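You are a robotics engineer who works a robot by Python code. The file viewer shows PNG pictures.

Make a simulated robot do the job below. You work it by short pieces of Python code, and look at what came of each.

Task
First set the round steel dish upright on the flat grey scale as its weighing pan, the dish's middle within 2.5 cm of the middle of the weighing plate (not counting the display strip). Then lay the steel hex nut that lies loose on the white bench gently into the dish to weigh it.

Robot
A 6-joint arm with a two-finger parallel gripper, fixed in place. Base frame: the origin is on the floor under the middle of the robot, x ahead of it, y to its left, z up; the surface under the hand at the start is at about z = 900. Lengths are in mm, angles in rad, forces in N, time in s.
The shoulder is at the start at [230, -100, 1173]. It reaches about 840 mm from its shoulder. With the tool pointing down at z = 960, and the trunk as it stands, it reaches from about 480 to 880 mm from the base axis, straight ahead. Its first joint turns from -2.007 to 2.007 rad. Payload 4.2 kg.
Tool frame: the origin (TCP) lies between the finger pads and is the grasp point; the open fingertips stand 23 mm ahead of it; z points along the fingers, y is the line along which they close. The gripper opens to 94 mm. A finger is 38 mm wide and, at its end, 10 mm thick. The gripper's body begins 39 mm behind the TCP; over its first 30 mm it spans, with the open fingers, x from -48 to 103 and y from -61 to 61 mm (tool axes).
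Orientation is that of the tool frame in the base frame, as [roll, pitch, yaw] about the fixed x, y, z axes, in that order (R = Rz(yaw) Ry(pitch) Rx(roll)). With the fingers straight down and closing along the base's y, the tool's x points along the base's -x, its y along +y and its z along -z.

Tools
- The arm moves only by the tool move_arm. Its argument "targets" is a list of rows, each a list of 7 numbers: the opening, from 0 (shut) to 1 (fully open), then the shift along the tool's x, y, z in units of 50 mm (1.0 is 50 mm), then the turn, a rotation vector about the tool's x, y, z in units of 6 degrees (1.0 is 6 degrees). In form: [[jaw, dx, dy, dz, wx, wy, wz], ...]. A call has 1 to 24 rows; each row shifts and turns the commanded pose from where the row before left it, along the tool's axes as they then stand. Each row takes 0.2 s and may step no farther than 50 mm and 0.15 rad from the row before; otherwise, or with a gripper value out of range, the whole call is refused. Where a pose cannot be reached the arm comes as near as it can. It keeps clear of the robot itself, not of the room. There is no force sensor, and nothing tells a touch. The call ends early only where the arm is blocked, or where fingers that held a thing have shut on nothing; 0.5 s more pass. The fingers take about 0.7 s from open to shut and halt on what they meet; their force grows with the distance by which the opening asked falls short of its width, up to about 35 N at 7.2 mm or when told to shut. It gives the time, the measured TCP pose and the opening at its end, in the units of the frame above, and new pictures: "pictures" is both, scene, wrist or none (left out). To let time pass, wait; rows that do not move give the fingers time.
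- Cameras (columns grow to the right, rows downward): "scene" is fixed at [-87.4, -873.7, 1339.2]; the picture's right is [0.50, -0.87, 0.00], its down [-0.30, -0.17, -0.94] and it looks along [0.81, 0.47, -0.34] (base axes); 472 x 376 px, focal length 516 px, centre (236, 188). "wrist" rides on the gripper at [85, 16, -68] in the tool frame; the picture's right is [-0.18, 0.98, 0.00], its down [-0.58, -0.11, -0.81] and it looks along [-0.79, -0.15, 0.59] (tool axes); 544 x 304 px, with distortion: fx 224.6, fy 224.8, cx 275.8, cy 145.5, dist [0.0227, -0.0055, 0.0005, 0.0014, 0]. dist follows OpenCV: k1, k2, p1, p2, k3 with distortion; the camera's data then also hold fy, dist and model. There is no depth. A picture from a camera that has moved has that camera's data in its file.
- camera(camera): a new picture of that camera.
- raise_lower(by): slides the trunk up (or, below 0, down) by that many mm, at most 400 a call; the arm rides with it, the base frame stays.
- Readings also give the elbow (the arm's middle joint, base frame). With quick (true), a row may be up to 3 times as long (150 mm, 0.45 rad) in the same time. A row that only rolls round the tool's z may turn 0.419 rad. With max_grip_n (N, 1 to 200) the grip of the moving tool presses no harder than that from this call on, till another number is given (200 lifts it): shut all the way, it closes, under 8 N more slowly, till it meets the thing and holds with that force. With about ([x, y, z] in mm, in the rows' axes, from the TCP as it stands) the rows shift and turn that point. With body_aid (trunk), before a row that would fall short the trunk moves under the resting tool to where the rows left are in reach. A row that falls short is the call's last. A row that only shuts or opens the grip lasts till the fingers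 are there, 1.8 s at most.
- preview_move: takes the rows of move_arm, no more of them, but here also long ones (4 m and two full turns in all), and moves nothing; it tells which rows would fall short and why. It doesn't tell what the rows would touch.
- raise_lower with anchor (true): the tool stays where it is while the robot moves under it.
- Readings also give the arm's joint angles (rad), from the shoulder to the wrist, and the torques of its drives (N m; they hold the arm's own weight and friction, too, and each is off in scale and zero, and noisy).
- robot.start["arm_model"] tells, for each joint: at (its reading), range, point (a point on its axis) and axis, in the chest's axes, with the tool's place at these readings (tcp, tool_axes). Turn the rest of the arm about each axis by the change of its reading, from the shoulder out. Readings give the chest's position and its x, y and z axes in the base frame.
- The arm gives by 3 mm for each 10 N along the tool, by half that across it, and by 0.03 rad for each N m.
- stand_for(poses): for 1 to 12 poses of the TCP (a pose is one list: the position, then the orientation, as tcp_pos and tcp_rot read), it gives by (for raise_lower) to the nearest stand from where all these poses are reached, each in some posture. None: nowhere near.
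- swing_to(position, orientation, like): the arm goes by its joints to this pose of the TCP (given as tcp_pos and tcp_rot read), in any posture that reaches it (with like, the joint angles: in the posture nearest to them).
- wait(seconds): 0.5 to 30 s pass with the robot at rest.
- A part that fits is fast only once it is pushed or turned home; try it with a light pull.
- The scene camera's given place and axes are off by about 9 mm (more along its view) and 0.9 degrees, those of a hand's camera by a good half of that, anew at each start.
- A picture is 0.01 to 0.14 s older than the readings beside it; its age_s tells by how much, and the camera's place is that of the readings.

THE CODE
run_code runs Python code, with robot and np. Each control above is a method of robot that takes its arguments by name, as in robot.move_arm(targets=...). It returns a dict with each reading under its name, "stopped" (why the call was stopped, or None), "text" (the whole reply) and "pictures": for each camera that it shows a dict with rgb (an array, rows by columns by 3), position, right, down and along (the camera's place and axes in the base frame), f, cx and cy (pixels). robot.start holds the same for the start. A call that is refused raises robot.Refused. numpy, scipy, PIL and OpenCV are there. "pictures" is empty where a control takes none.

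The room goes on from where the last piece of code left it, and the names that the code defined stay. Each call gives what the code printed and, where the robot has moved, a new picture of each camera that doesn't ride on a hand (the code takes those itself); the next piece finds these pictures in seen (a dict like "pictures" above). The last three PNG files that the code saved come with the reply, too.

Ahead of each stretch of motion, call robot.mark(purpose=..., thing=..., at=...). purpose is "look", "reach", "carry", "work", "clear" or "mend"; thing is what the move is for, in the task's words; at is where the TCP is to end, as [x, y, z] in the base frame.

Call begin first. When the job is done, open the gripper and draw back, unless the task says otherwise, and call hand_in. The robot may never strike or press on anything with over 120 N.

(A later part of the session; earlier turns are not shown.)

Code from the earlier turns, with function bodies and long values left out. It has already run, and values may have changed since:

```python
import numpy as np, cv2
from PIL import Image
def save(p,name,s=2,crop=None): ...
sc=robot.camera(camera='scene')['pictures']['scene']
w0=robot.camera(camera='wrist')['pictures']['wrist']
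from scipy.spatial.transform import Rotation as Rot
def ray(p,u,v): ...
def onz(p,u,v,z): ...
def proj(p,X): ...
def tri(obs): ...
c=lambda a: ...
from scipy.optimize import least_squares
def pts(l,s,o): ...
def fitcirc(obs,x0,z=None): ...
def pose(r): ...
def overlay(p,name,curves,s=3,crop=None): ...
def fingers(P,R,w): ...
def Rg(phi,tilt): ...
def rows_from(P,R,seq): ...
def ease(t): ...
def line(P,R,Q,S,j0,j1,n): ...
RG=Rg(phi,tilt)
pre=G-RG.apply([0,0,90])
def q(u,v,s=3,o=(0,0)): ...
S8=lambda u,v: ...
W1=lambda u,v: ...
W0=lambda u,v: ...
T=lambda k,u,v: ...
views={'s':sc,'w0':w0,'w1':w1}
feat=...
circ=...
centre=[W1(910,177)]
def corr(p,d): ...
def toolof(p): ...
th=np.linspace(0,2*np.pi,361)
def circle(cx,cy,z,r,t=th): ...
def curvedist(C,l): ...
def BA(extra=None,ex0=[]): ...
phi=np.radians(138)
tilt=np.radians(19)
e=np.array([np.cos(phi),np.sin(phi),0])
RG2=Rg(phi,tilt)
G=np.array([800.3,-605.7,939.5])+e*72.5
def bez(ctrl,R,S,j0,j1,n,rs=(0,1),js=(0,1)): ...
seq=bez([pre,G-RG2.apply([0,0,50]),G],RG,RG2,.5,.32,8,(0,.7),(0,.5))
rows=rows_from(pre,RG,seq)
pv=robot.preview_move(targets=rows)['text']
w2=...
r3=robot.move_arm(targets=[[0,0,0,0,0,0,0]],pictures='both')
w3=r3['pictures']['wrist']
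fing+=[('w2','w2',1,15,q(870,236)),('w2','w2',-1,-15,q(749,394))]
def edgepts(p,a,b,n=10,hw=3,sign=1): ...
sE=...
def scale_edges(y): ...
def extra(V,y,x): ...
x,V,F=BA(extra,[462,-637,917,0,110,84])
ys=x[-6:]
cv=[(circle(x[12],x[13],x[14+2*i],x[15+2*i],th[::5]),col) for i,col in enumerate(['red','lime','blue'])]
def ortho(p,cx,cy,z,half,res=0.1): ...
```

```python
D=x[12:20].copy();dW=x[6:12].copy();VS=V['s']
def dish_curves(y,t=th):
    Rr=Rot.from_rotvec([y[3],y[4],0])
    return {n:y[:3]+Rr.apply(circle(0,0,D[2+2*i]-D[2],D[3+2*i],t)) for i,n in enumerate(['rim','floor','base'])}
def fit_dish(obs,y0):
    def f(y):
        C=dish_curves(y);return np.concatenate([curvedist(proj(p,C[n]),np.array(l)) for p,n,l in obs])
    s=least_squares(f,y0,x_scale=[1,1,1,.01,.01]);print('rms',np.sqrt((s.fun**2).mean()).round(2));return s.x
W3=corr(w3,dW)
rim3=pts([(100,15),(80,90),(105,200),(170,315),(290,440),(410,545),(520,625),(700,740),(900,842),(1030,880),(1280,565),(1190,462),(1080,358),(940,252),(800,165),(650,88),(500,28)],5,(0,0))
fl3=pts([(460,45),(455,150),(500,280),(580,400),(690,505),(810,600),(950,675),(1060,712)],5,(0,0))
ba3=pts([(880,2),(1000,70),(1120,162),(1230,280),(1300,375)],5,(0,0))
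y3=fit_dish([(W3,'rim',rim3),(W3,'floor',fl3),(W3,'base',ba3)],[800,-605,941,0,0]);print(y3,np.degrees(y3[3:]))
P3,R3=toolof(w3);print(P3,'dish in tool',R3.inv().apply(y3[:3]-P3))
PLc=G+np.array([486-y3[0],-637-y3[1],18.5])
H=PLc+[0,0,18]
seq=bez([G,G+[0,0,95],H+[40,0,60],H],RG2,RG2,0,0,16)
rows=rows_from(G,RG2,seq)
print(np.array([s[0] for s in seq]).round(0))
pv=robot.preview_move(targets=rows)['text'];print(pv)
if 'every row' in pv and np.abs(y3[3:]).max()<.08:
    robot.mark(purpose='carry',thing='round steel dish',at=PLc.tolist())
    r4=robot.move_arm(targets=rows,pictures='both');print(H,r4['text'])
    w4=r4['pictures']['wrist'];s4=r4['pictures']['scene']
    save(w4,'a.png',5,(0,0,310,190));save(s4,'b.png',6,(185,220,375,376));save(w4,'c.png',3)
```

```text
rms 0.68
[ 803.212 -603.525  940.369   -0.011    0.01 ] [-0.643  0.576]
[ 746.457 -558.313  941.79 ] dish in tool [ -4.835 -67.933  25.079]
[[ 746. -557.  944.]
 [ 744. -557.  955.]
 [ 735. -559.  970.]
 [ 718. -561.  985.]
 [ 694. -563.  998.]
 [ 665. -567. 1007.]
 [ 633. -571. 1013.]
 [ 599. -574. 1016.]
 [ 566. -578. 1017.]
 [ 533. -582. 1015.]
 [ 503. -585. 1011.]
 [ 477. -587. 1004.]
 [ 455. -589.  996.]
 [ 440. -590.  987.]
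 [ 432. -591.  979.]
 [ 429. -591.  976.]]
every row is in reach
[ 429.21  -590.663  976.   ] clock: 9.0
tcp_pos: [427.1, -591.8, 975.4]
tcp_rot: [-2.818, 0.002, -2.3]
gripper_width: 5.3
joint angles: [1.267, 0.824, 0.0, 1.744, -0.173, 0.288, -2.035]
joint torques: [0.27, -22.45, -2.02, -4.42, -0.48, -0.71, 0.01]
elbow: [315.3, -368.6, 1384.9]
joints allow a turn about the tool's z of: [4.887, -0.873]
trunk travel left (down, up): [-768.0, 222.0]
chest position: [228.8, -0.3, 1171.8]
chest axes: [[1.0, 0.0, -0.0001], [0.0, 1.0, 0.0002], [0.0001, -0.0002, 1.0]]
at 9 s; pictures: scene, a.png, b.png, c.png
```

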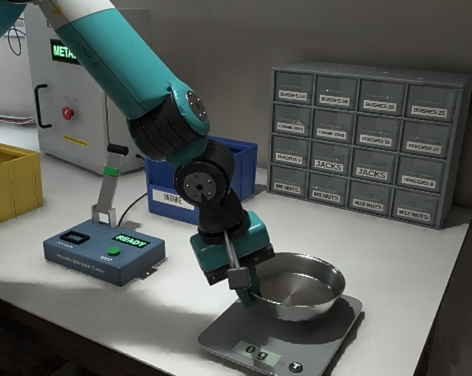

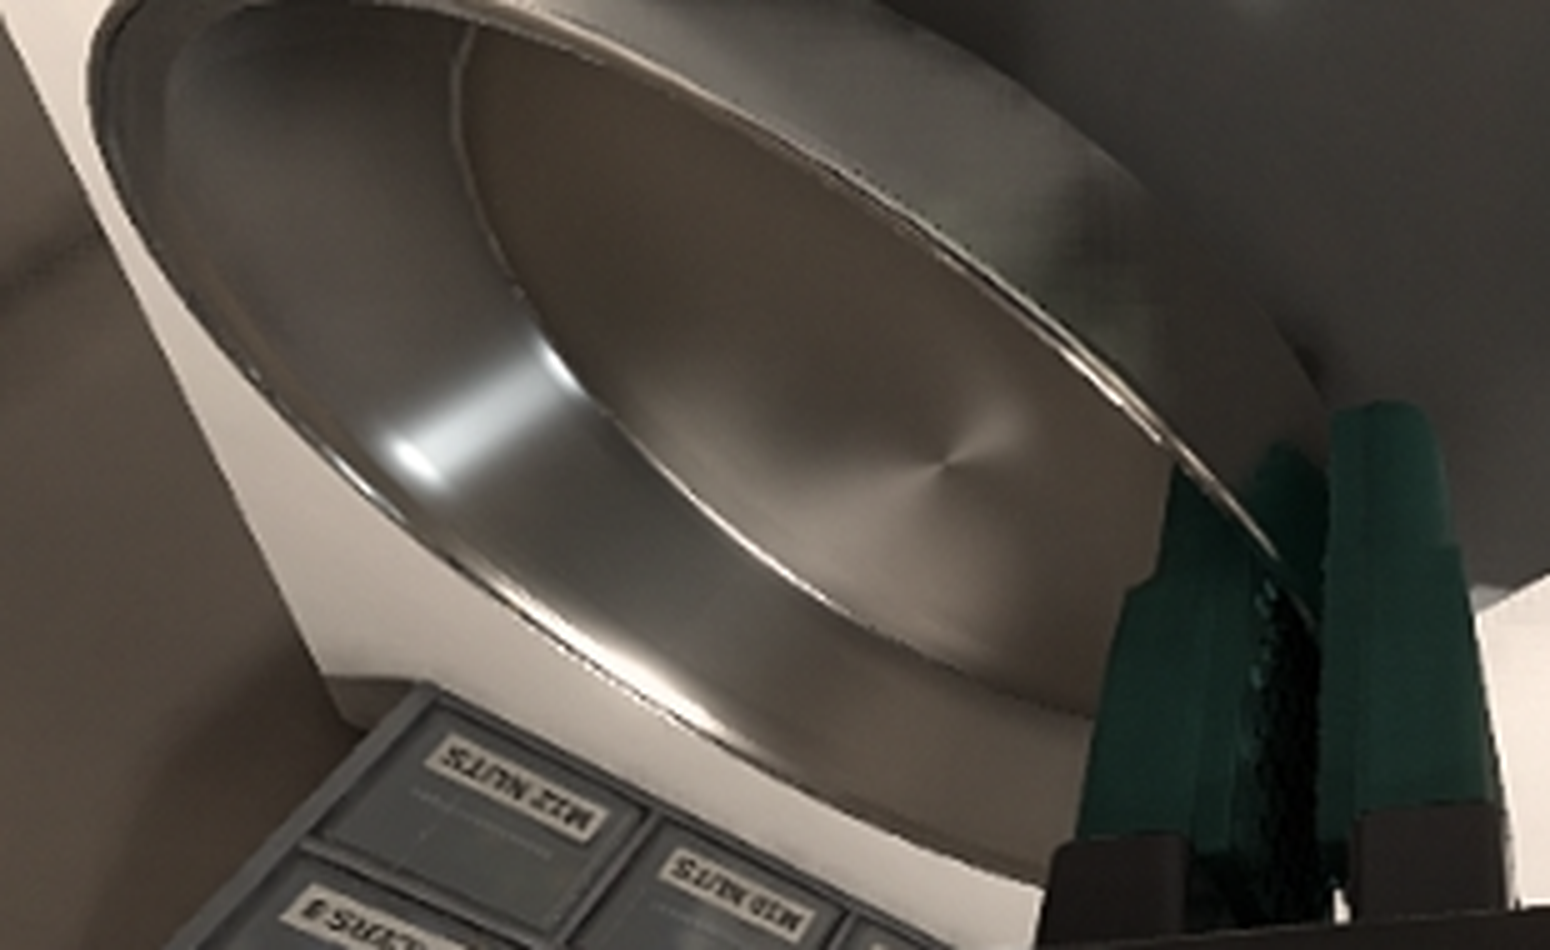

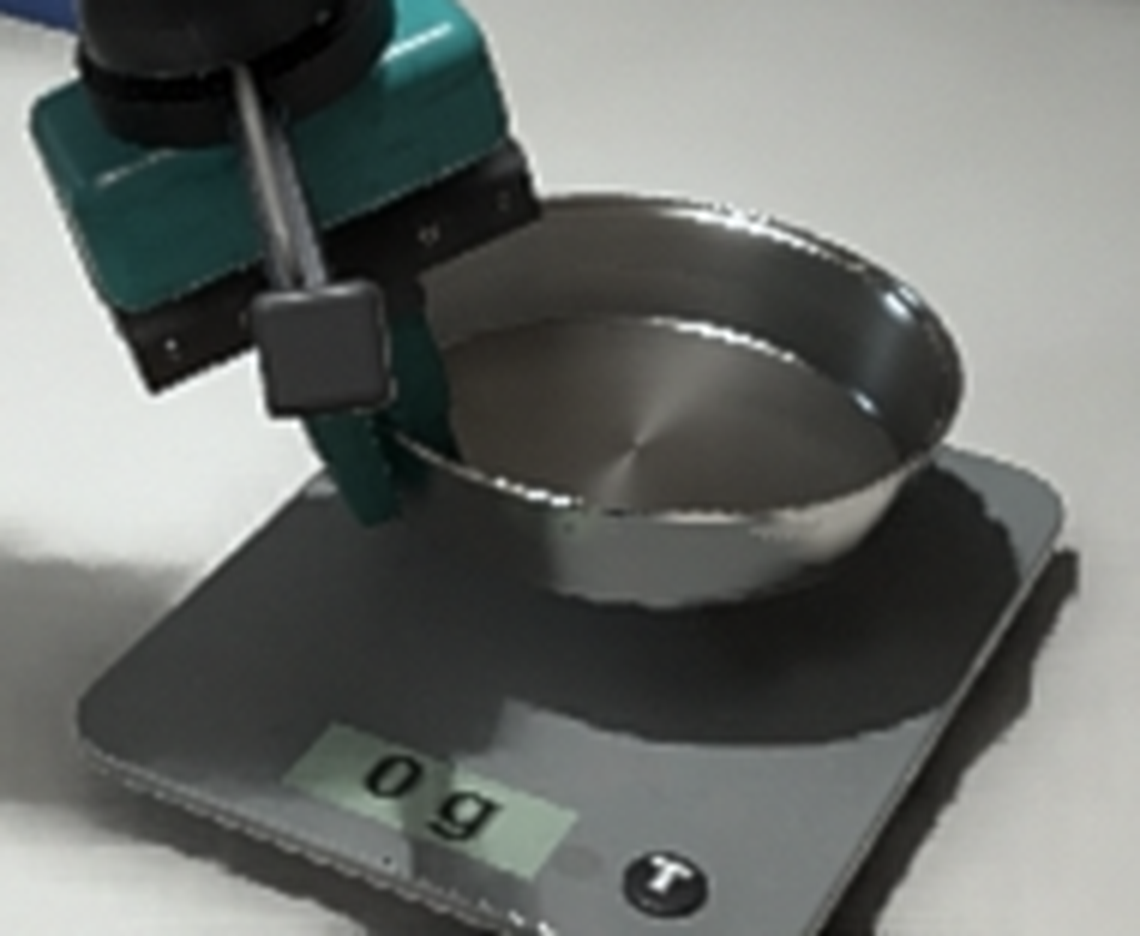

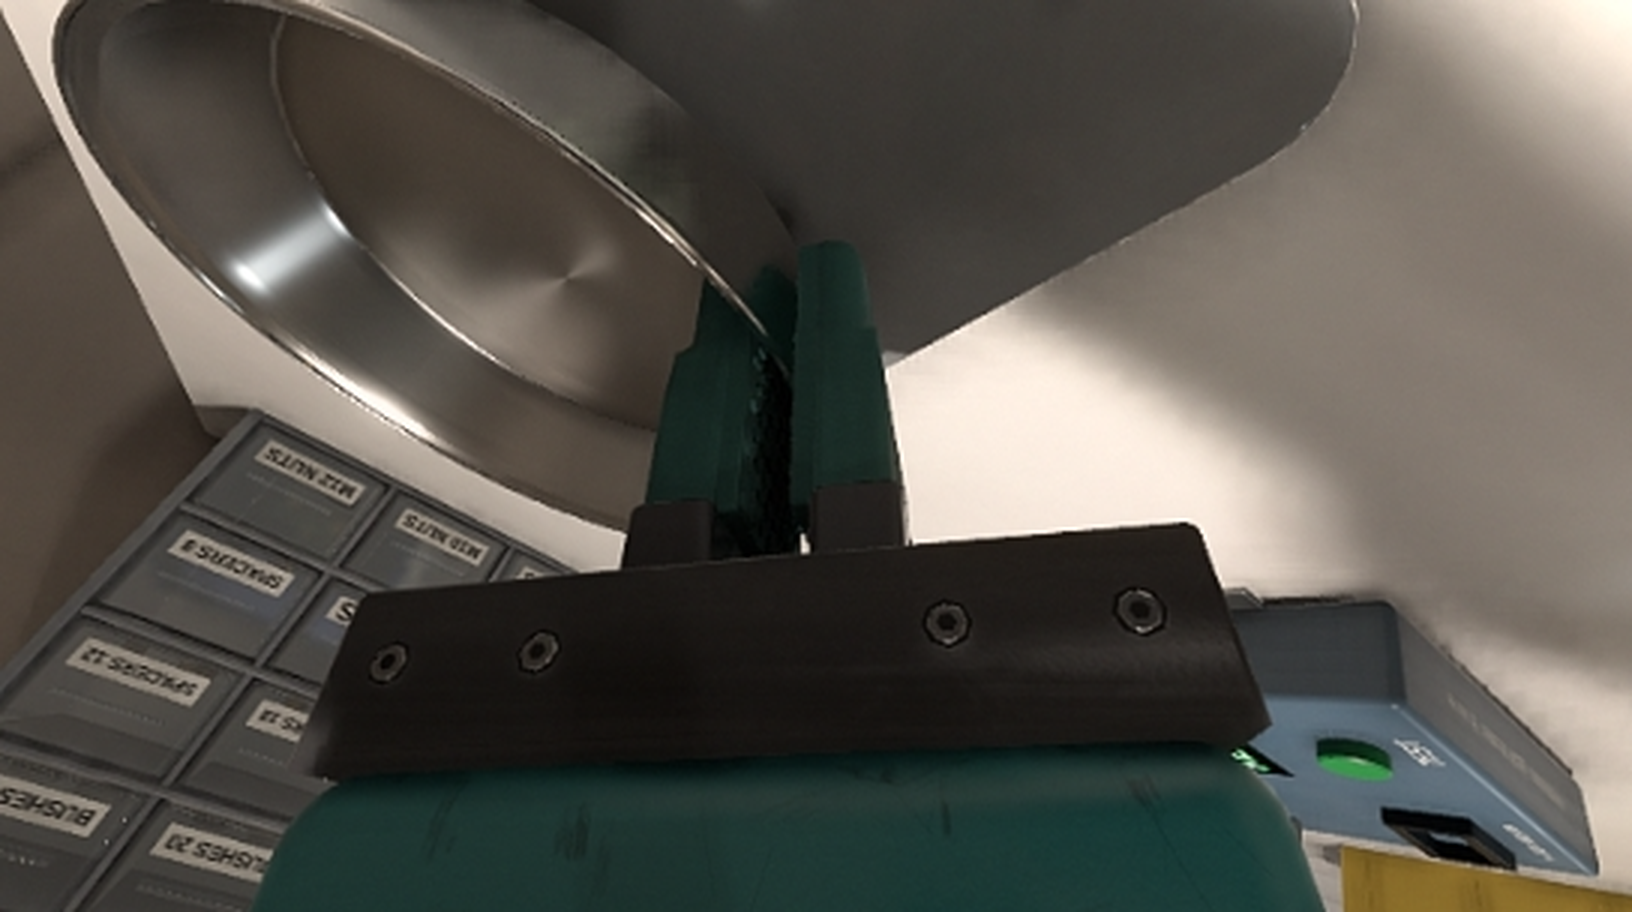

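```python
views['w4']=w4
W4=lambda u,v:('w4',q(u,v,5))
for n,(u,v) in dict(m12br=(448,731),m12tr=(426,762),m12tl=(586,843),m12bl=(608,812),m10br=(674,846),m10tr=(657,877),m10tl=(801,943),cabBR=(426,679),sbr=(302,882),str=(279,917)).items(): feat[n].append(W4(u,v))
sE['L'].append(('w4',edgepts(w4,q(920,348),q(1260,162),hw=2)))
x,V,F=BA(extra,[462,-637,917,0,110,84]);ys=x[-6:]
for n in('cabBR','cabBL','nut','logo'):print(n,F[n])
D=x[12:20].copy();dW=x[6:12].copy();VS=V['s']
rim4=pts([(106,15),(87,90),(110,200),(176,308),(270,405),(380,505),(520,620),(700,735),(900,838),(1030,880),(1280,565),(1190,462),(1080,358),(940,250),(800,160),(650,80),(500,18)],5,(0,0))
fl4=pts([(468,45),(460,150),(510,280),(590,400),(695,505),(810,595),(950,673),(1060,710)],5,(0,0))
rs4=pts([(560,197),(650,197),(750,213),(850,250),(930,312),(963,385),(935,455),(850,497),(740,516),(620,513),(510,490),(420,450)],6,(185,220))
fs4=pts([(470,335),(560,317),(680,325),(780,355),(865,405)],6,(185,220))
for obs in([(V['w4'],'rim',rim4),(V['w4'],'floor',fl4)],[(VS,'rim',rs4),(VS,'floor',fs4)],[(V['w4'],'rim',rim4),(V['w4'],'floor',fl4),(VS,'rim',rs4),(VS,'floor',fs4)]):
    y4=fit_dish(obs,[486,-637,976,0,0]);print(y4,np.degrees(y4[3:]))
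print('floor centre',tri([(V['w4'],*q(945,465,5)),(VS,*q(636,446,6,(185,220)))]),toolof(w4)[0])
print('floor centre on bench',tri([(V['w1'],*centre[0][1]),(V['w2'],*q(556,271))]))
```

```text
prior 0.84 3.54
feat 0.61 3.45
fing 0.49 1.05
rim 0.66 2.96
floor 0.48 1.14
base 0.61 2.13
c 0.44 0.59
extra 0.24 0.9
scene [ -3.795  -0.47  -35.413  -0.009   0.003  -0.015] wrist [ 4.077 -1.184 -5.105 -0.003  0.008  0.001]
dish [ 801.426 -605.543  939.681   75.226  910.53    63.437  908.933   64.355
   17.835   23.027] 
sd [1.197 0.582 1.109 0.343 1.245 0.422 1.338 0.693 0.376 0.676]
extra [ 463.069 -638.617  913.96     0.001  110.338   85.724] 
sd [1.027 0.826 1.255 0.004 0.6   0.344]
cabBR [ 941.503 -768.541  897.428]
cabBL [ 943.512 -367.882  896.925]
nut [ 542.673 -519.886  904.002]
logo [ 552.637 -638.06   915.9  ]
rms 0.53
[ 483.99  -636.072  975.272    0.001    0.022] [0.047 1.283]
rms 0.27
[ 483.154 -638.094  974.833    0.017    0.02 ] [1.002 1.122]
rms 0.69
[ 485.106 -636.904  974.531    0.002    0.019] [0.112 1.097]
floor centre (array([ 485.925, -636.535,  943.969]), [0.1, 0.1]) [ 426.912 -592.368  976.938]
floor centre on bench (array([ 803.949, -605.912,  907.427]), [0.1, 0.1])
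at 9 s; pictures: none, as the robot has not moved
```

```python
dR=Rot.from_rotvec([-.002,-.017,0]);Cn=np.array([484.5,-636.7,975]);Ct=np.array([486.5,-638,957.3])
PL=Ct+dR.apply(H-Cn);RP=dR*RG2
robot.mark(purpose='carry',thing='round steel dish',at=PL.tolist())
r5=robot.move_arm(targets=rows_from(H,RG2,line(H,RG2,PL,RP,0,0,6)),pictures='both');print(PL,r5['text'])
w5=r5['pictures']['wrist'];s5=r5['pictures']['scene']
save(w5,'a.png',5,(0,0,310,190));save(s5,'b.png',6,(185,220,375,376))
```

```text
[ 431.202 -591.962  957.268] clock: 10.4
tcp_pos: [431.1, -593.1, 958.5]
tcp_rot: [-2.797, 0.009, -2.301]
gripper_width: 5.3
joint angles: [1.271, 0.867, 0.0, 1.737, -0.188, 0.239, -2.039]
joint torques: [0.25, -20.29, -2.14, -4.17, -0.43, -0.78, 0.05]
elbow: [317.5, -376.5, 1372.5]
joints allow a turn about the tool's z of: [4.887, -0.873]
trunk travel left (down, up): [-768.0, 222.0]
chest position: [228.7, -0.2, 1171.9]
chest axes: [[1.0, 0.0, 0.0], [0.0, 1.0, 0.0001], [0.0, -0.0001, 1.0]]
at 10 s; pictures: scene, a.png, b.png
```

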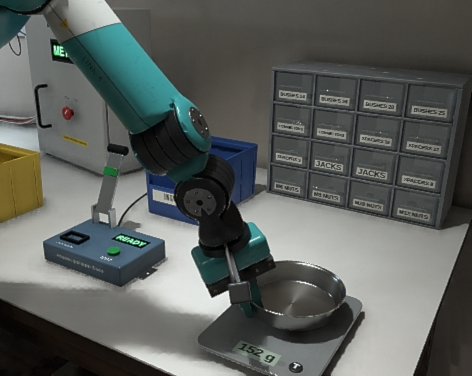

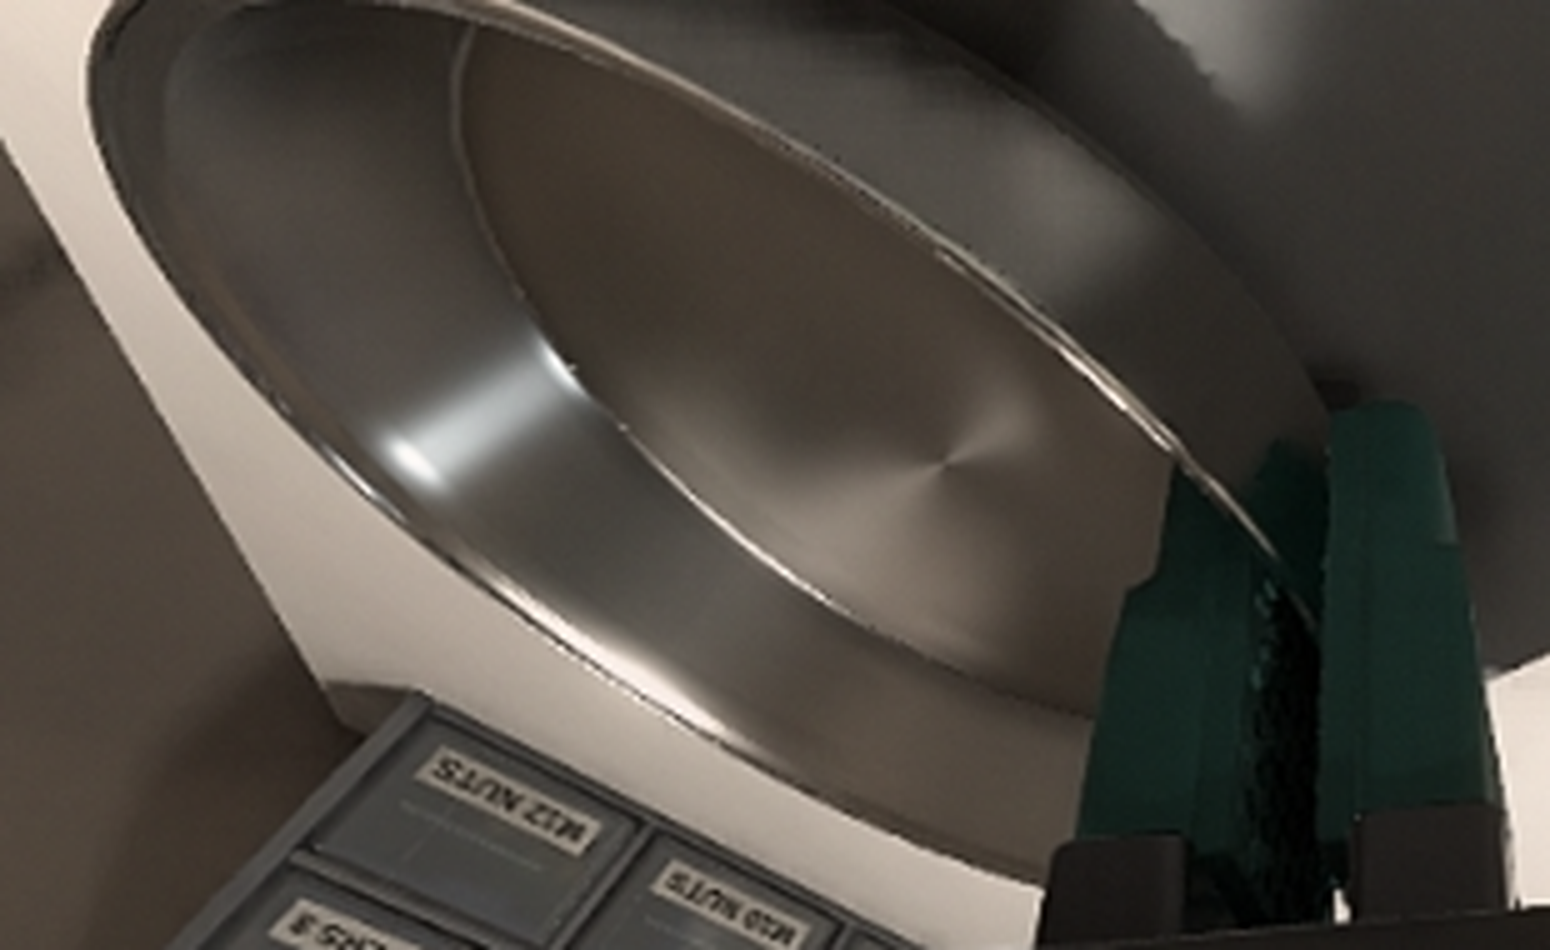

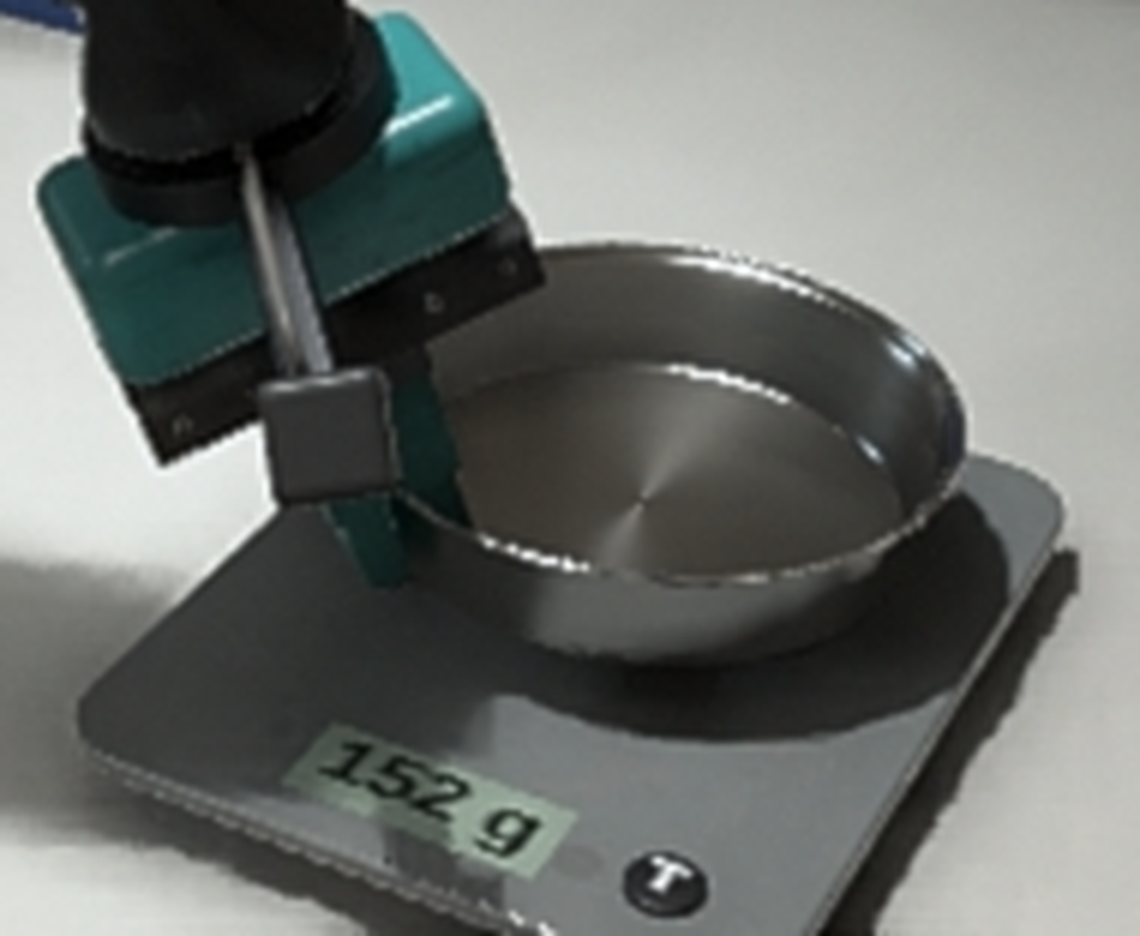

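```python
RN=Rg(np.radians(177),0);N=np.array([542.5,-519.7,924.]);NH=N+[0,0,50]
back=PL-RP.apply([0,0,42])
seqA=[(PL,RP,.38)]+[(PL-RP.apply([0,0,d]),RP,.38) for d in(6,22,42)]
seqB=bez([back,back-RP.apply([0,0,35]),NH+[0,0,75],NH],RP,RN,.38,.38,11)
pv=robot.preview_move(targets=rows_from(PL,RP,seqA+seqB+[(N,RN,.38),(N+[0,0,70],RN,.38),(np.array([486,-638,952]),RN,.38)]))['text'];print(pv)
print(np.array([s[0] for s in seqB]).round(0))
if 'every row' in pv:
    robot.mark(purpose='clear',thing='round steel dish',at=back.tolist())
    r=robot.move_arm(targets=rows_from(PL,RP,seqA));print(r['tcp_pos'],r['gripper_width'],r['stopped'])
    if r['stopped'] is None:
        robot.mark(purpose='reach',thing='steel hex nut',at=N.tolist())
        r6=robot.move_arm(targets=rows_from(back,RP,seqB),pictures='both');print(NH,r6['text'])
        w6=r6['pictures']['wrist'];s6=r6['pictures']['scene']
        save(w6,'a.png',3);save(s6,'b.png',6,(185,200,375,376));save(w6,'c.png',12,(225,15,305,100))
```

```text
every row is in reach
[[ 420. -582. 1001.]
 [ 424. -577. 1010.]
 [ 437. -569. 1018.]
 [ 455. -560. 1024.]
 [ 476. -550. 1026.]
 [ 497. -539. 1024.]
 [ 518. -530. 1017.]
 [ 533. -524. 1004.]
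 [ 540. -521.  989.]
 [ 542. -520.  978.]
 [ 542. -520.  974.]]
[419.8, -586.0, 996.2] 35.4 None
[ 542.5 -519.7  974. ] clock: 14.6
tcp_pos: [543.0, -520.9, 974.2]
tcp_rot: [3.139, -0.002, -1.62]
gripper_width: 35.4
joint angles: [0.932, 0.892, 0.0, 1.541, 0.002, 0.707, -2.456]
joint torques: [0.98, -21.99, -2.1, -4.02, -0.07, -0.14, 0.1]
elbow: [404.5, -335.6, 1362.7]
joints allow a turn about the tool's z of: [5.411, -0.524]
trunk travel left (down, up): [-768.0, 222.0]
chest position: [228.7, -0.2, 1171.8]
chest axes: [[1.0, 0.0, 0.0], [0.0, 1.0, 0.0001], [0.0, -0.0001, 1.0]]
at 15 s; pictures: scene, a.png, b.png, c.png
```

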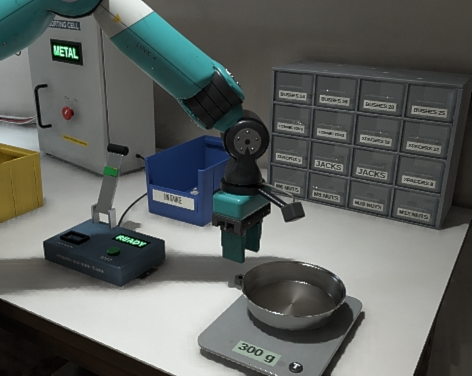

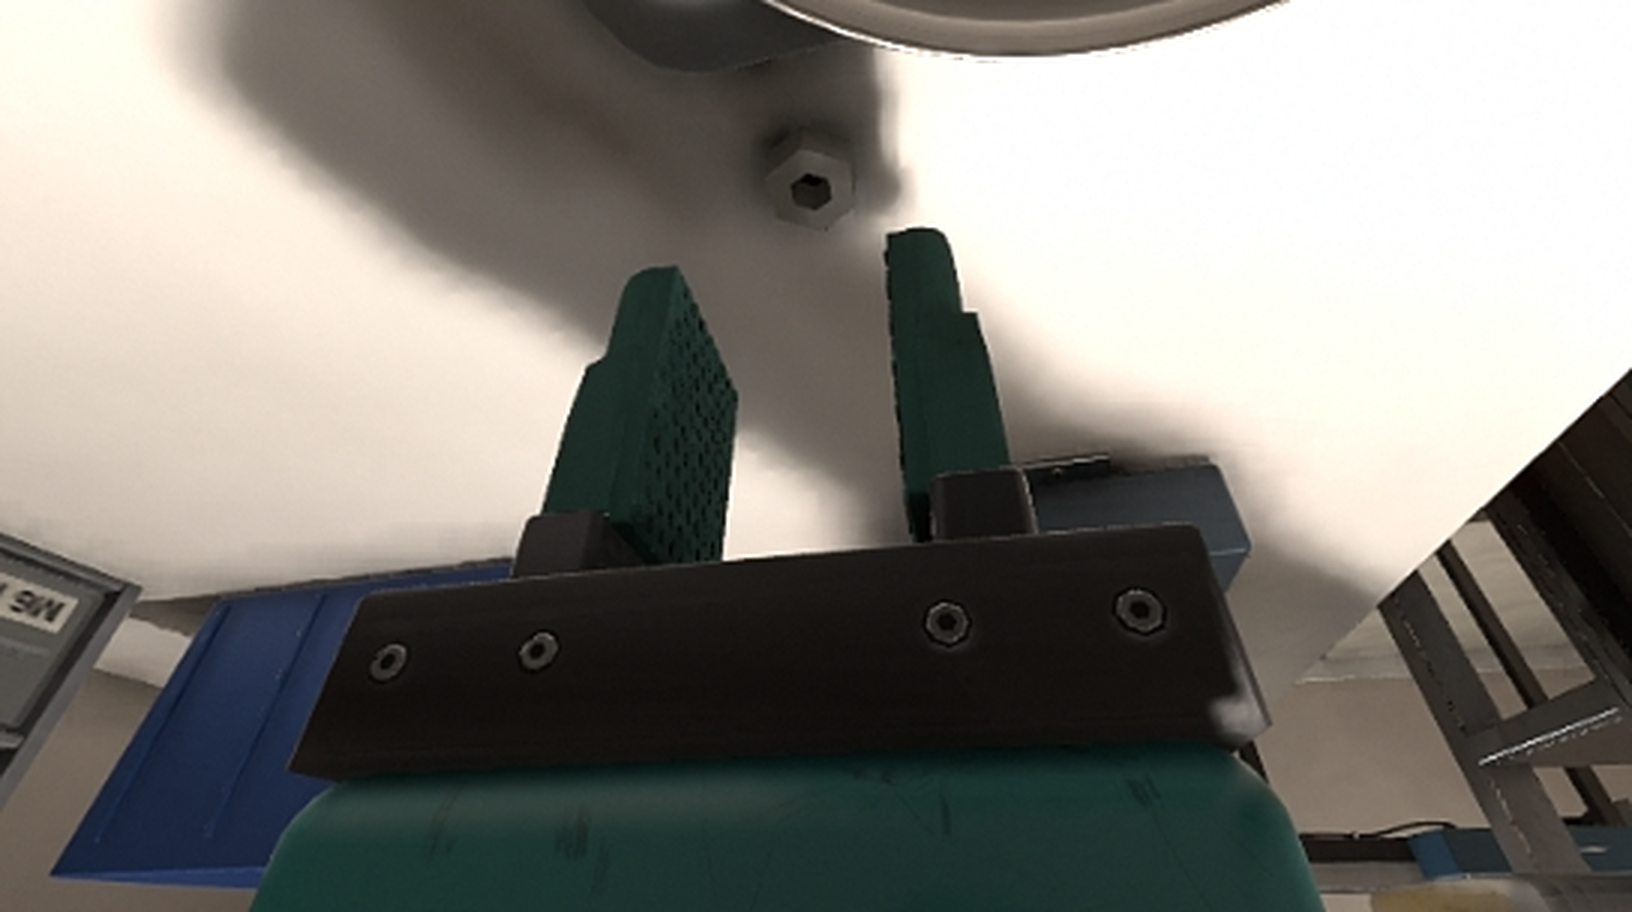

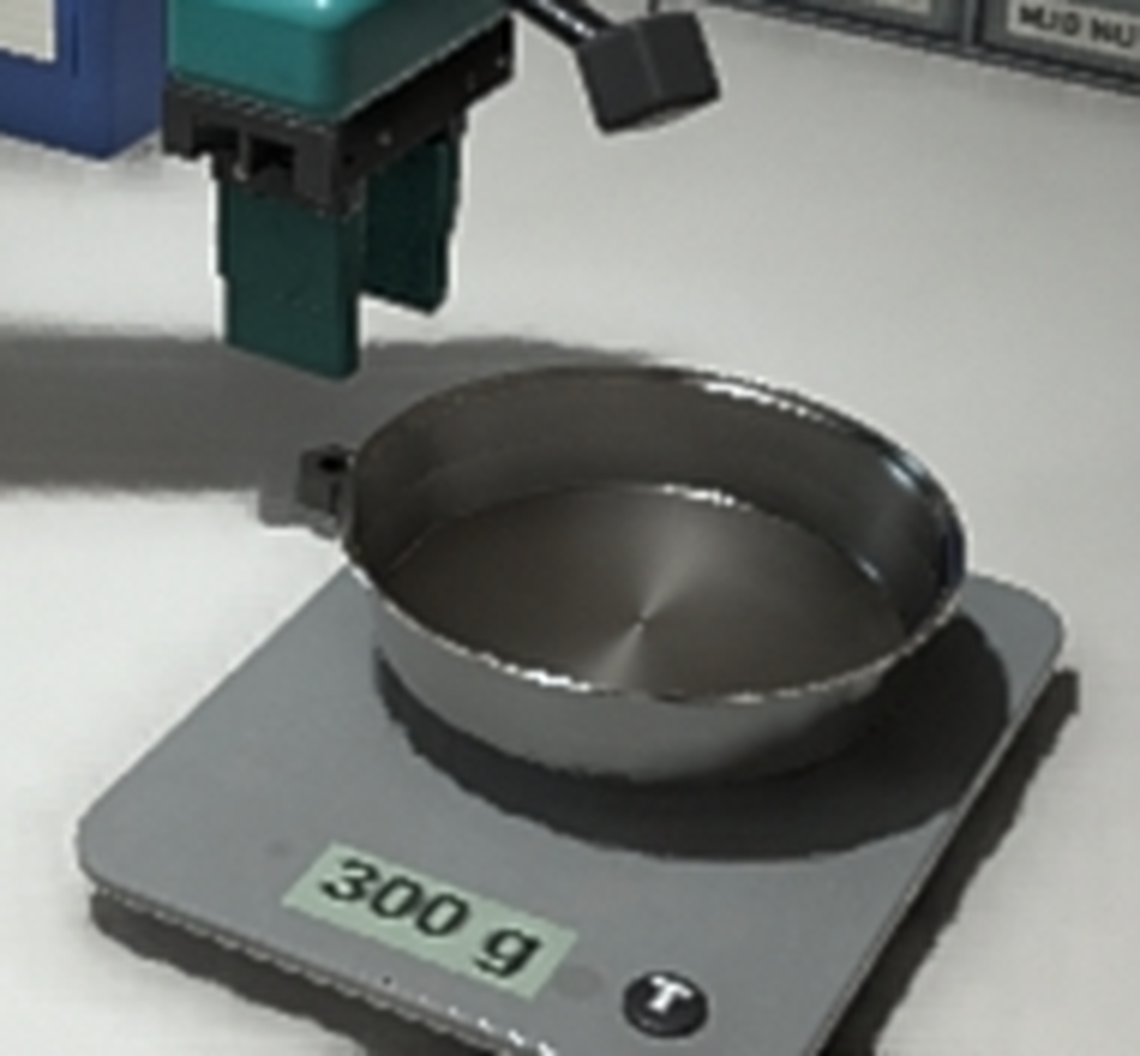

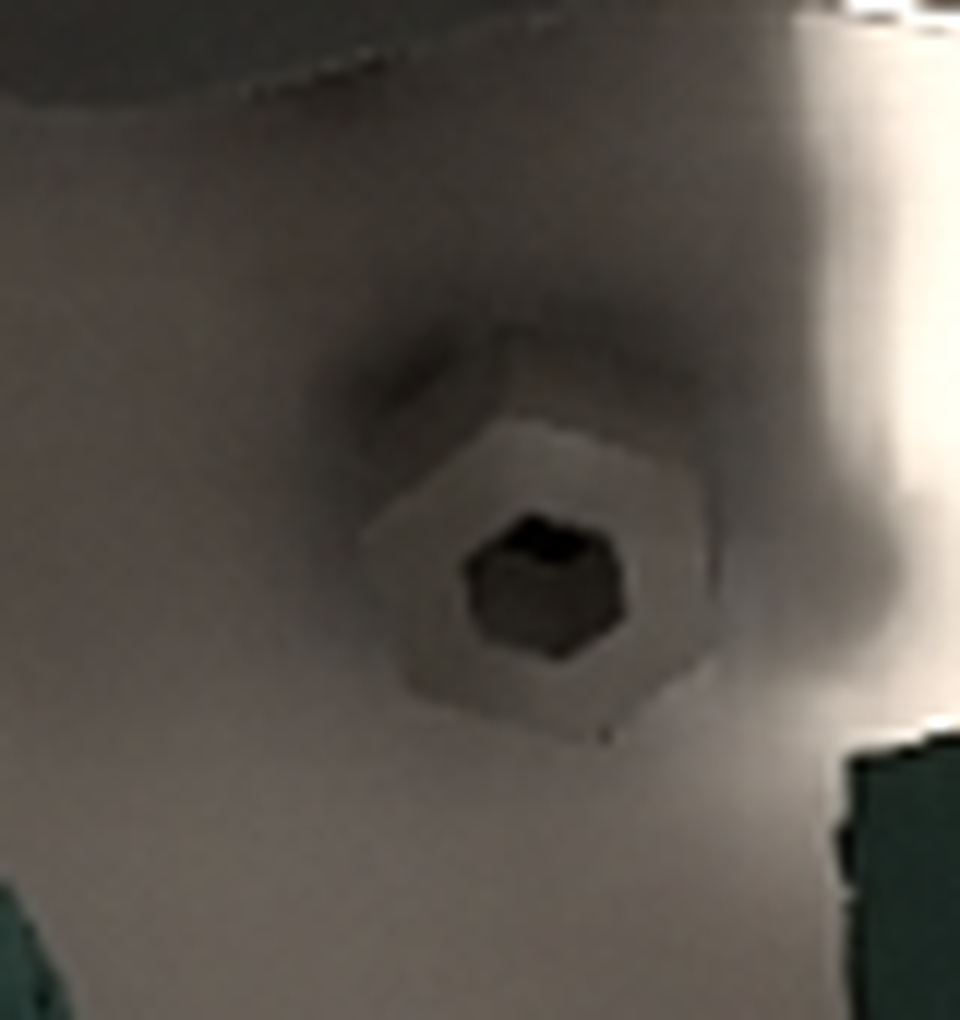

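```python
views['w6']=w6
W6=lambda u,v:('w6',q(u,v,12,(225,15)))
feat['nuttop']=[W6(546,585),('s',q(376,278,30,(228,268))),T('w0',588,122)]
feat['cabBL'].append(T('w6',140,585));feat['m6bl'].append(T('w6',78,599));feat['m6tl'].append(T('w6',54,633))
fing+=[('w6','w6',1,17.7,q(887,234)),('w6','w6',1,-17.7,q(678,266)),('w6','w6',-1,-17.7,q(738,396)),('s','w6',-1,27,q(226,345,6,(185,200))),('s','w6',1,27,q(343,381,6,(185,200))),('s','w6',1,-17.7,q(431,315,6,(185,200)))]
x,V,F=BA(extra,[462,-637,917,0,110,84]);ys=x[-6:]
for n in('cabBR','cabBL','nut','nuttop','logo'):print(n,F[n])
D=x[12:20].copy();dW=x[6:12].copy();VS=V['s']
zt=F['nuttop'][2]
hexp=np.array([onz(V['w6'],*W6(u,v)[1],zt) for u,v in[(510,413),(695,475),(712,655),(600,748),(410,690),(358,535)]])
cN=hexp.mean(0);d=hexp-cN;print(cN,np.linalg.norm(d,axis=1),(np.degrees(np.arctan2(d[:,1],d[:,0])))%60)
rs6=pts([(338,520),(360,450),(430,400),(520,371),(620,364),(730,377),(850,420),(935,485),(968,560),(940,630),(860,678),(740,700),(620,695),(500,662),(400,604)],6,(185,200))
y6=fit_dish([(VS,'rim',rs6),(V['w6'],'rim',pts([(770,5),(850,38),(930,56),(1010,62),(1100,54),(1200,30),(1285,3)],3,(0,0)))],[486,-638,958,0,0]);print(y6,np.degrees(y6[3:]))
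print(toolof(w6)[0])
Image.fromarray(np.hstack([ortho(V[k],cN[0],cN[1],zt,30) for k in('w0','w6')])).save('a.png')
```

```text
prior 0.82 3.58
feat 0.61 3.52
fing 0.53 1.23
rim 0.65 2.95
floor 0.48 1.12
base 0.61 2.1
c 0.44 0.59
extra 0.26 1.03
scene [ -4.81   -0.498 -35.755  -0.008   0.004  -0.015] wrist [ 4.315 -0.921 -6.151 -0.003  0.006  0.002]
dish [ 800.281 -605.731  940.367   75.155  911.237   63.379  909.629   64.281
   18.07    22.768] 
sd [1.052 0.556 1.022 0.33  1.155 0.415 1.252 0.678 0.327 0.69 ]
extra [ 461.914 -638.614  914.752    0.     110.248   85.699] 
sd [0.888 0.716 1.11  0.004 0.57  0.327]
cabBR [ 939.93  -768.725  898.2  ]
cabBL [ 943.371 -367.973  896.235]
nut [ 541.621 -519.967  904.75 ]
nuttop [ 541.253 -520.477  909.246]
logo [ 551.392 -638.093  916.701]
[ 541.08  -520.118  909.246] [11.029 10.972 10.489 11.167 10.638 11.235] [26.171 27.526 22.454 31.939 24.977 27.902]
rms 0.47
[ 486.611 -638.284  958.319    0.034    0.012] [1.935 0.715]
[ 541.984 -520.588  975.203]
at 15 s; pictures: a.png
```

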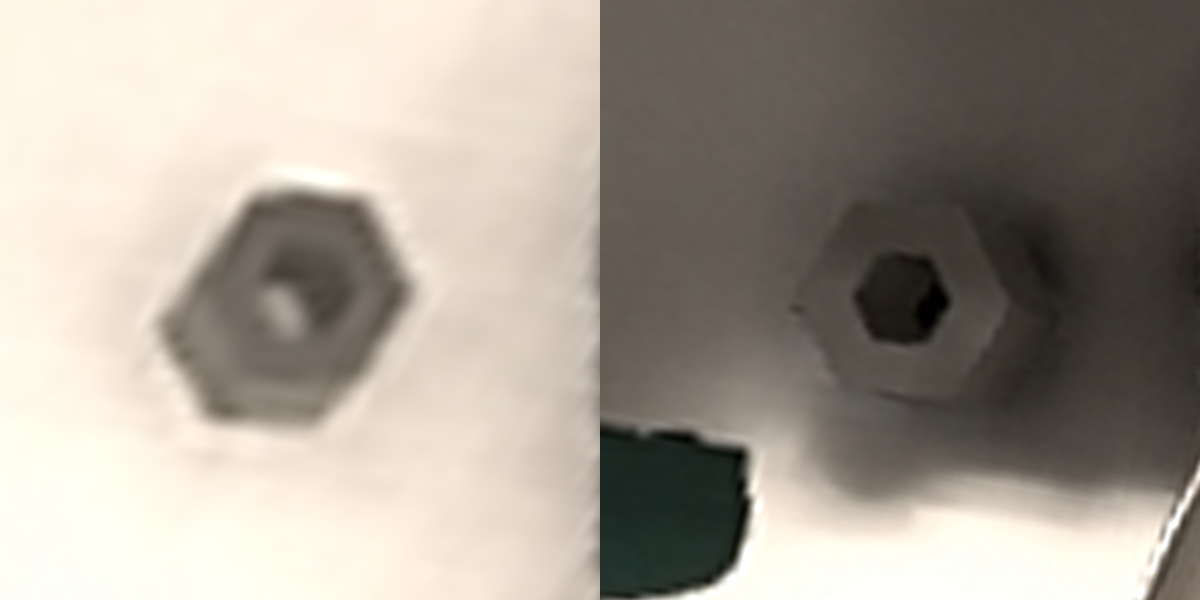

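```python
o,d=ray(VS,*q(607,135,6,(185,200)));print('camera lowest corner',[(o+d*(xx-o[0])/d[0]).round(0) for xx in(505,520)])
N=np.array([541.3,-519.8,924.])
robot.mark(purpose='reach',thing='steel hex nut',at=N.tolist())
r7=robot.move_arm(targets=rows_from(NH,RN,line(NH,RN,N,RN,.38,.38,6)),pictures='both');print(N,r7['text'])
save(r7['pictures']['wrist'],'a.png',3)
if r7['stopped'] is None and np.linalg.norm(np.array(r7['tcp_pos'])-N)<3.5:
    r8=robot.move_arm(targets=[[0,0,0,0,0,0,0]],max_grip_n=15,pictures='both');print(r8['text'])
    w8=r8['pictures']['wrist'];s8=r8['pictures']['scene']
    save(w8,'b.png',6,(190,40,340,190));save(s8,'c.png',6,(185,200,375,376))
```

```text
camera lowest corner [array([ 505., -614., 1046.]), array([ 520., -607., 1039.])]
[ 541.3 -519.8  924. ] clock: 16.0
tcp_pos: [542.6, -521.4, 925.3]
tcp_rot: [-3.141, -0.002, -1.621]
gripper_width: 35.4
joint angles: [0.934, 0.995, 0.0, 1.524, 0.002, 0.623, -2.454]
joint torques: [0.12, -22.25, -1.82, -4.0, -0.02, -0.06, 0.08]
elbow: [417.7, -352.8, 1333.5]
joints allow a turn about the tool's z of: [5.411, -0.524]
trunk travel left (down, up): [-768.0, 222.0]
chest position: [228.8, -0.3, 1171.8]
chest axes: [[1.0, 0.0, -0.0001], [0.0, 1.0, 0.0002], [0.0001, -0.0002, 1.0]]
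clock: 17.4
tcp_pos: [542.4, -521.1, 924.9]
tcp_rot: [-3.141, -0.001, -1.621]
gripper_width: 21.0
joint angles: [0.934, 0.995, 0.0, 1.524, 0.002, 0.621, -2.454]
joint torques: [0.63, -21.54, -1.78, -4.03, -0.08, -0.02, 0.01]
elbow: [417.7, -352.8, 1333.5]
joints allow a turn about the tool's z of: [5.411, -0.524]
trunk travel left (down, up): [-768.0, 222.0]
chest position: [228.7, -0.3, 1171.8]
chest axes: [[1.0, 0.0, 0.0], [0.0, 1.0, 0.0001], [0.0, -0.0001, 1.0]]
at 17 s; pictures: scene, a.png, b.png, c.png
```

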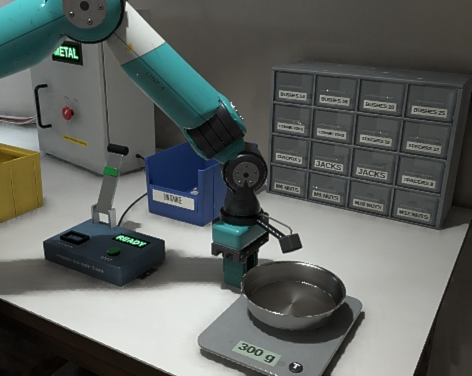

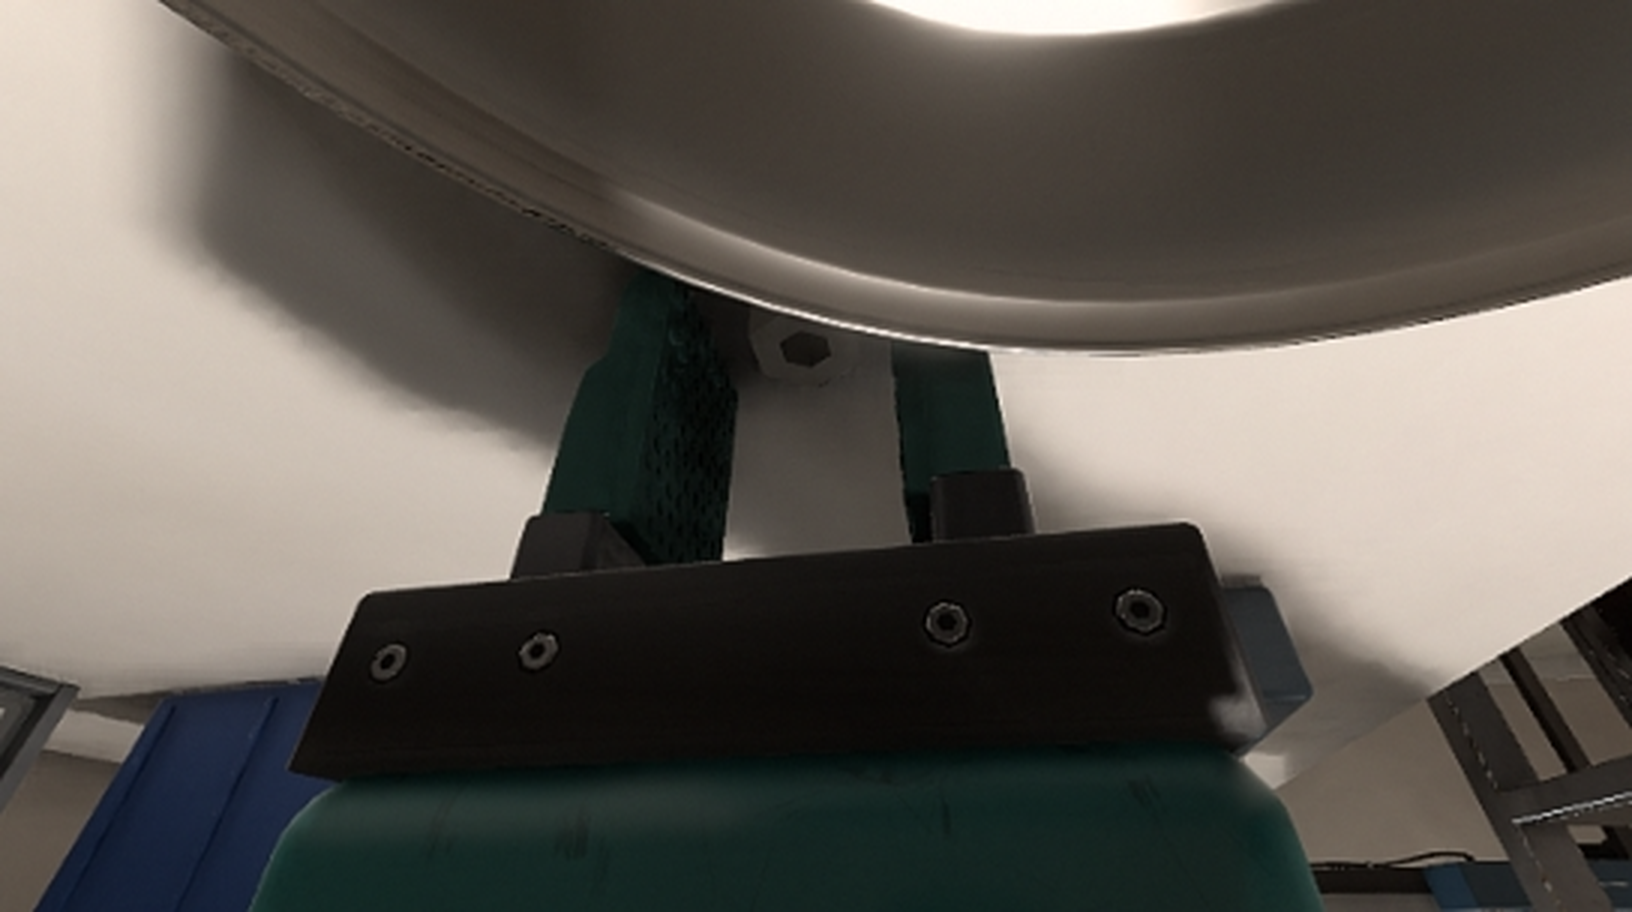

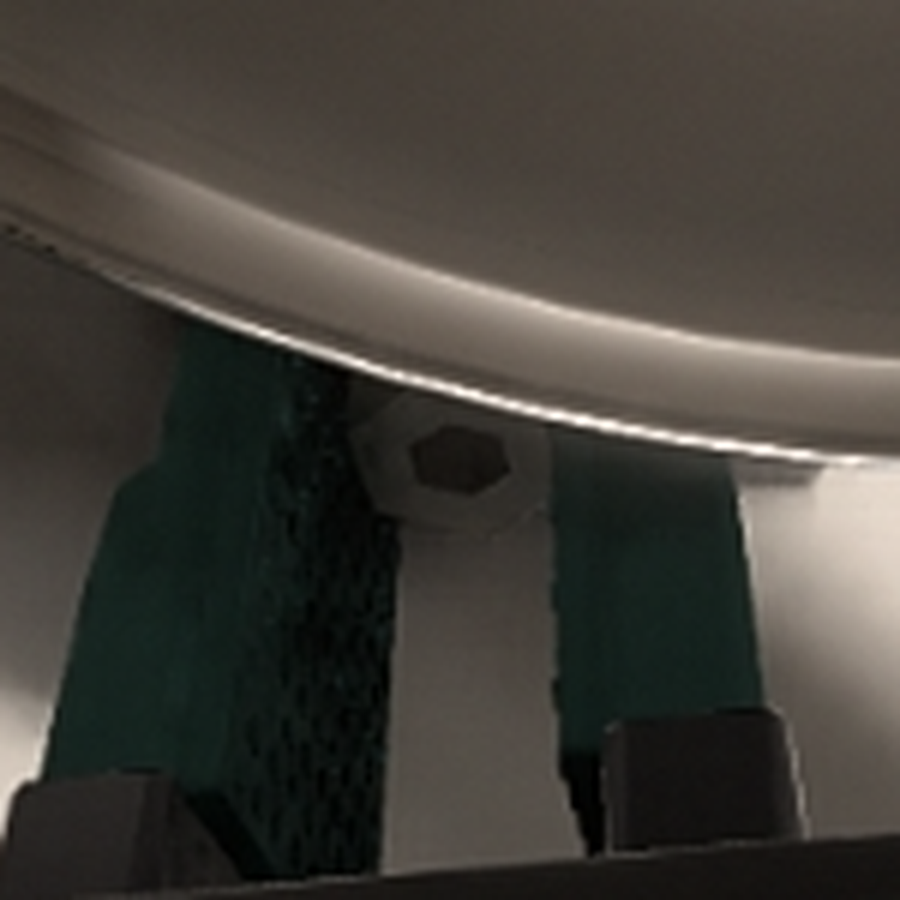

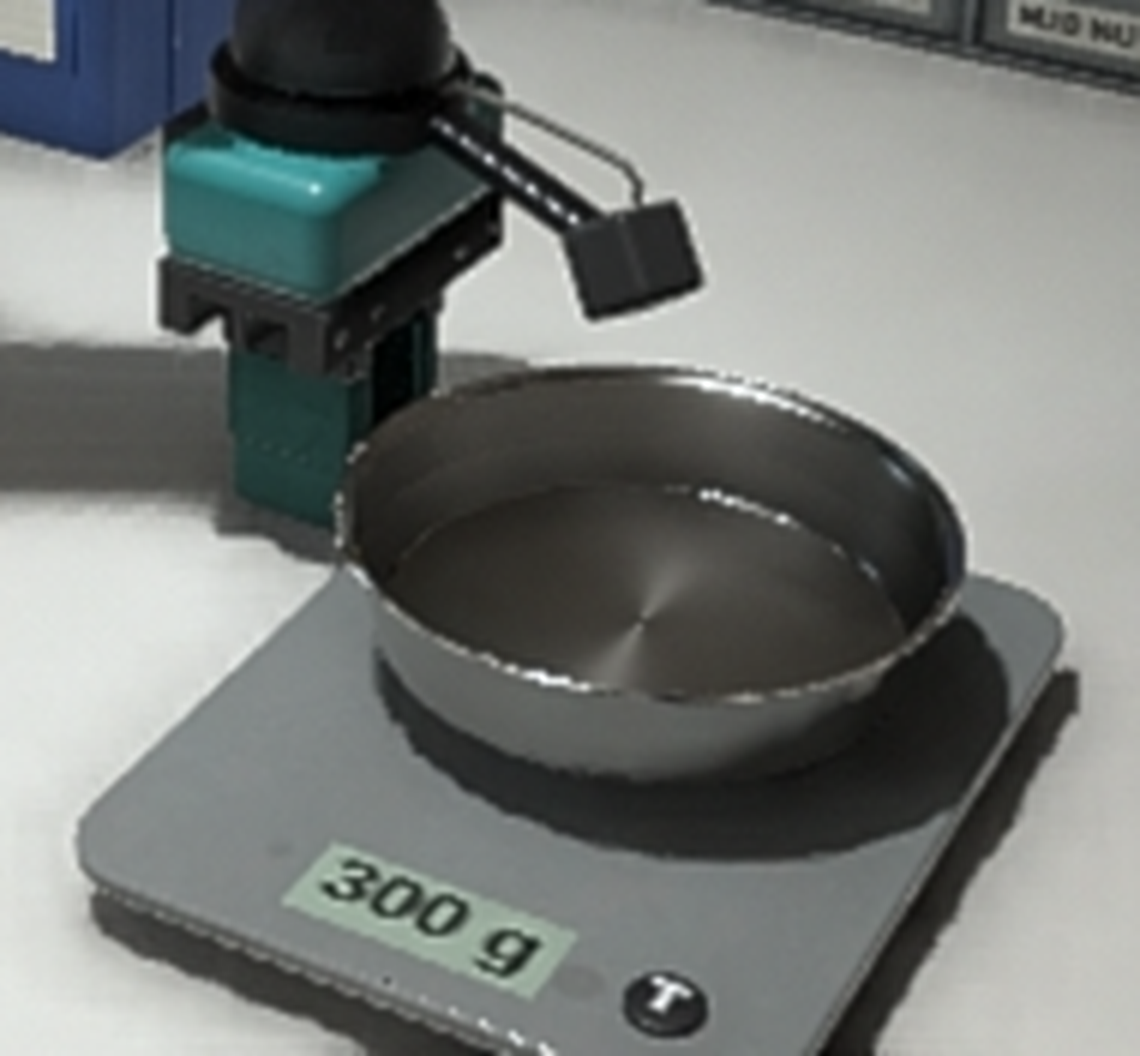

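```python
TN=np.array([486.,-637.5,952.5]);TH=TN+[0,0,14]
seq=bez([N,N+[0,0,135],TH+[0,0,85],TH],RN,RN,0,0,14)[:-1]+[(TN+[0,0,d],RN,0) for d in(11,6.5,3.5,1.2,0)]
rimC=circle(486.6,-638.3,958.3,75)
def clear(P):
    L=RN.inv().apply(rimC-P);return np.linalg.norm(np.maximum(np.abs(L-[0,0,-7])-[19,25,33],0),axis=1).min()
cl=[clear(s[0]) for s in seq];print(np.c_[[s[0] for s in seq],cl].round(0))
if min(cl)>12:
    robot.mark(purpose='carry',thing='steel hex nut',at=TN.tolist())
    r9=robot.move_arm(targets=rows_from(N,RN,seq),pictures='both');print(TN,r9['text'])
    w9=r9['pictures']['wrist'];s9=r9['pictures']['scene']
    save(w9,'b.png',6,(190,40,340,190));save(s9,'c.png',6,(185,200,375,376))
```

```text
[[ 541. -520.  927.   30.]
 [ 541. -520.  937.   29.]
 [ 540. -522.  952.   28.]
 [ 539. -525.  970.   24.]
 [ 535. -533.  990.   17.]
 [ 529. -546. 1010.   25.]
 [ 520. -565. 1024.   39.]
 [ 510. -587. 1028.   44.]
 [ 500. -608. 1023.   41.]
 [ 492. -624. 1010.   39.]
 [ 488. -633.  994.   40.]
 [ 486. -637.  980.   42.]
 [ 486. -637.  970.   43.]
 [ 486. -638.  964.   43.]
 [ 486. -638.  959.   43.]
 [ 486. -638.  956.   43.]
 [ 486. -638.  954.   43.]
 [ 486. -638.  952.   43.]]
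[ 486.  -637.5  952.5] clock: 21.2
tcp_pos: [486.3, -638.7, 957.1]
tcp_rot: [-3.141, -0.002, -1.621]
gripper_width: 21.0
joint angles: [1.127, 1.112, 0.0, 1.121, 0.0, 0.908, -2.648]
joint torques: [0.29, -19.14, -2.13, -3.8, 0.01, -0.57, 0.07]
elbow: [371.1, -399.1, 1295.4]
joints allow a turn about the tool's z of: [5.585, -0.349]
trunk travel left (down, up): [-768.0, 222.0]
chest position: [228.5, 0.1, 1172.0]
chest axes: [[1.0, 0.0, 0.0002], [0.0, 1.0, -0.0002], [-0.0002, 0.0002, 1.0]]
at 21 s; pictures: scene, b.png, c.png
```

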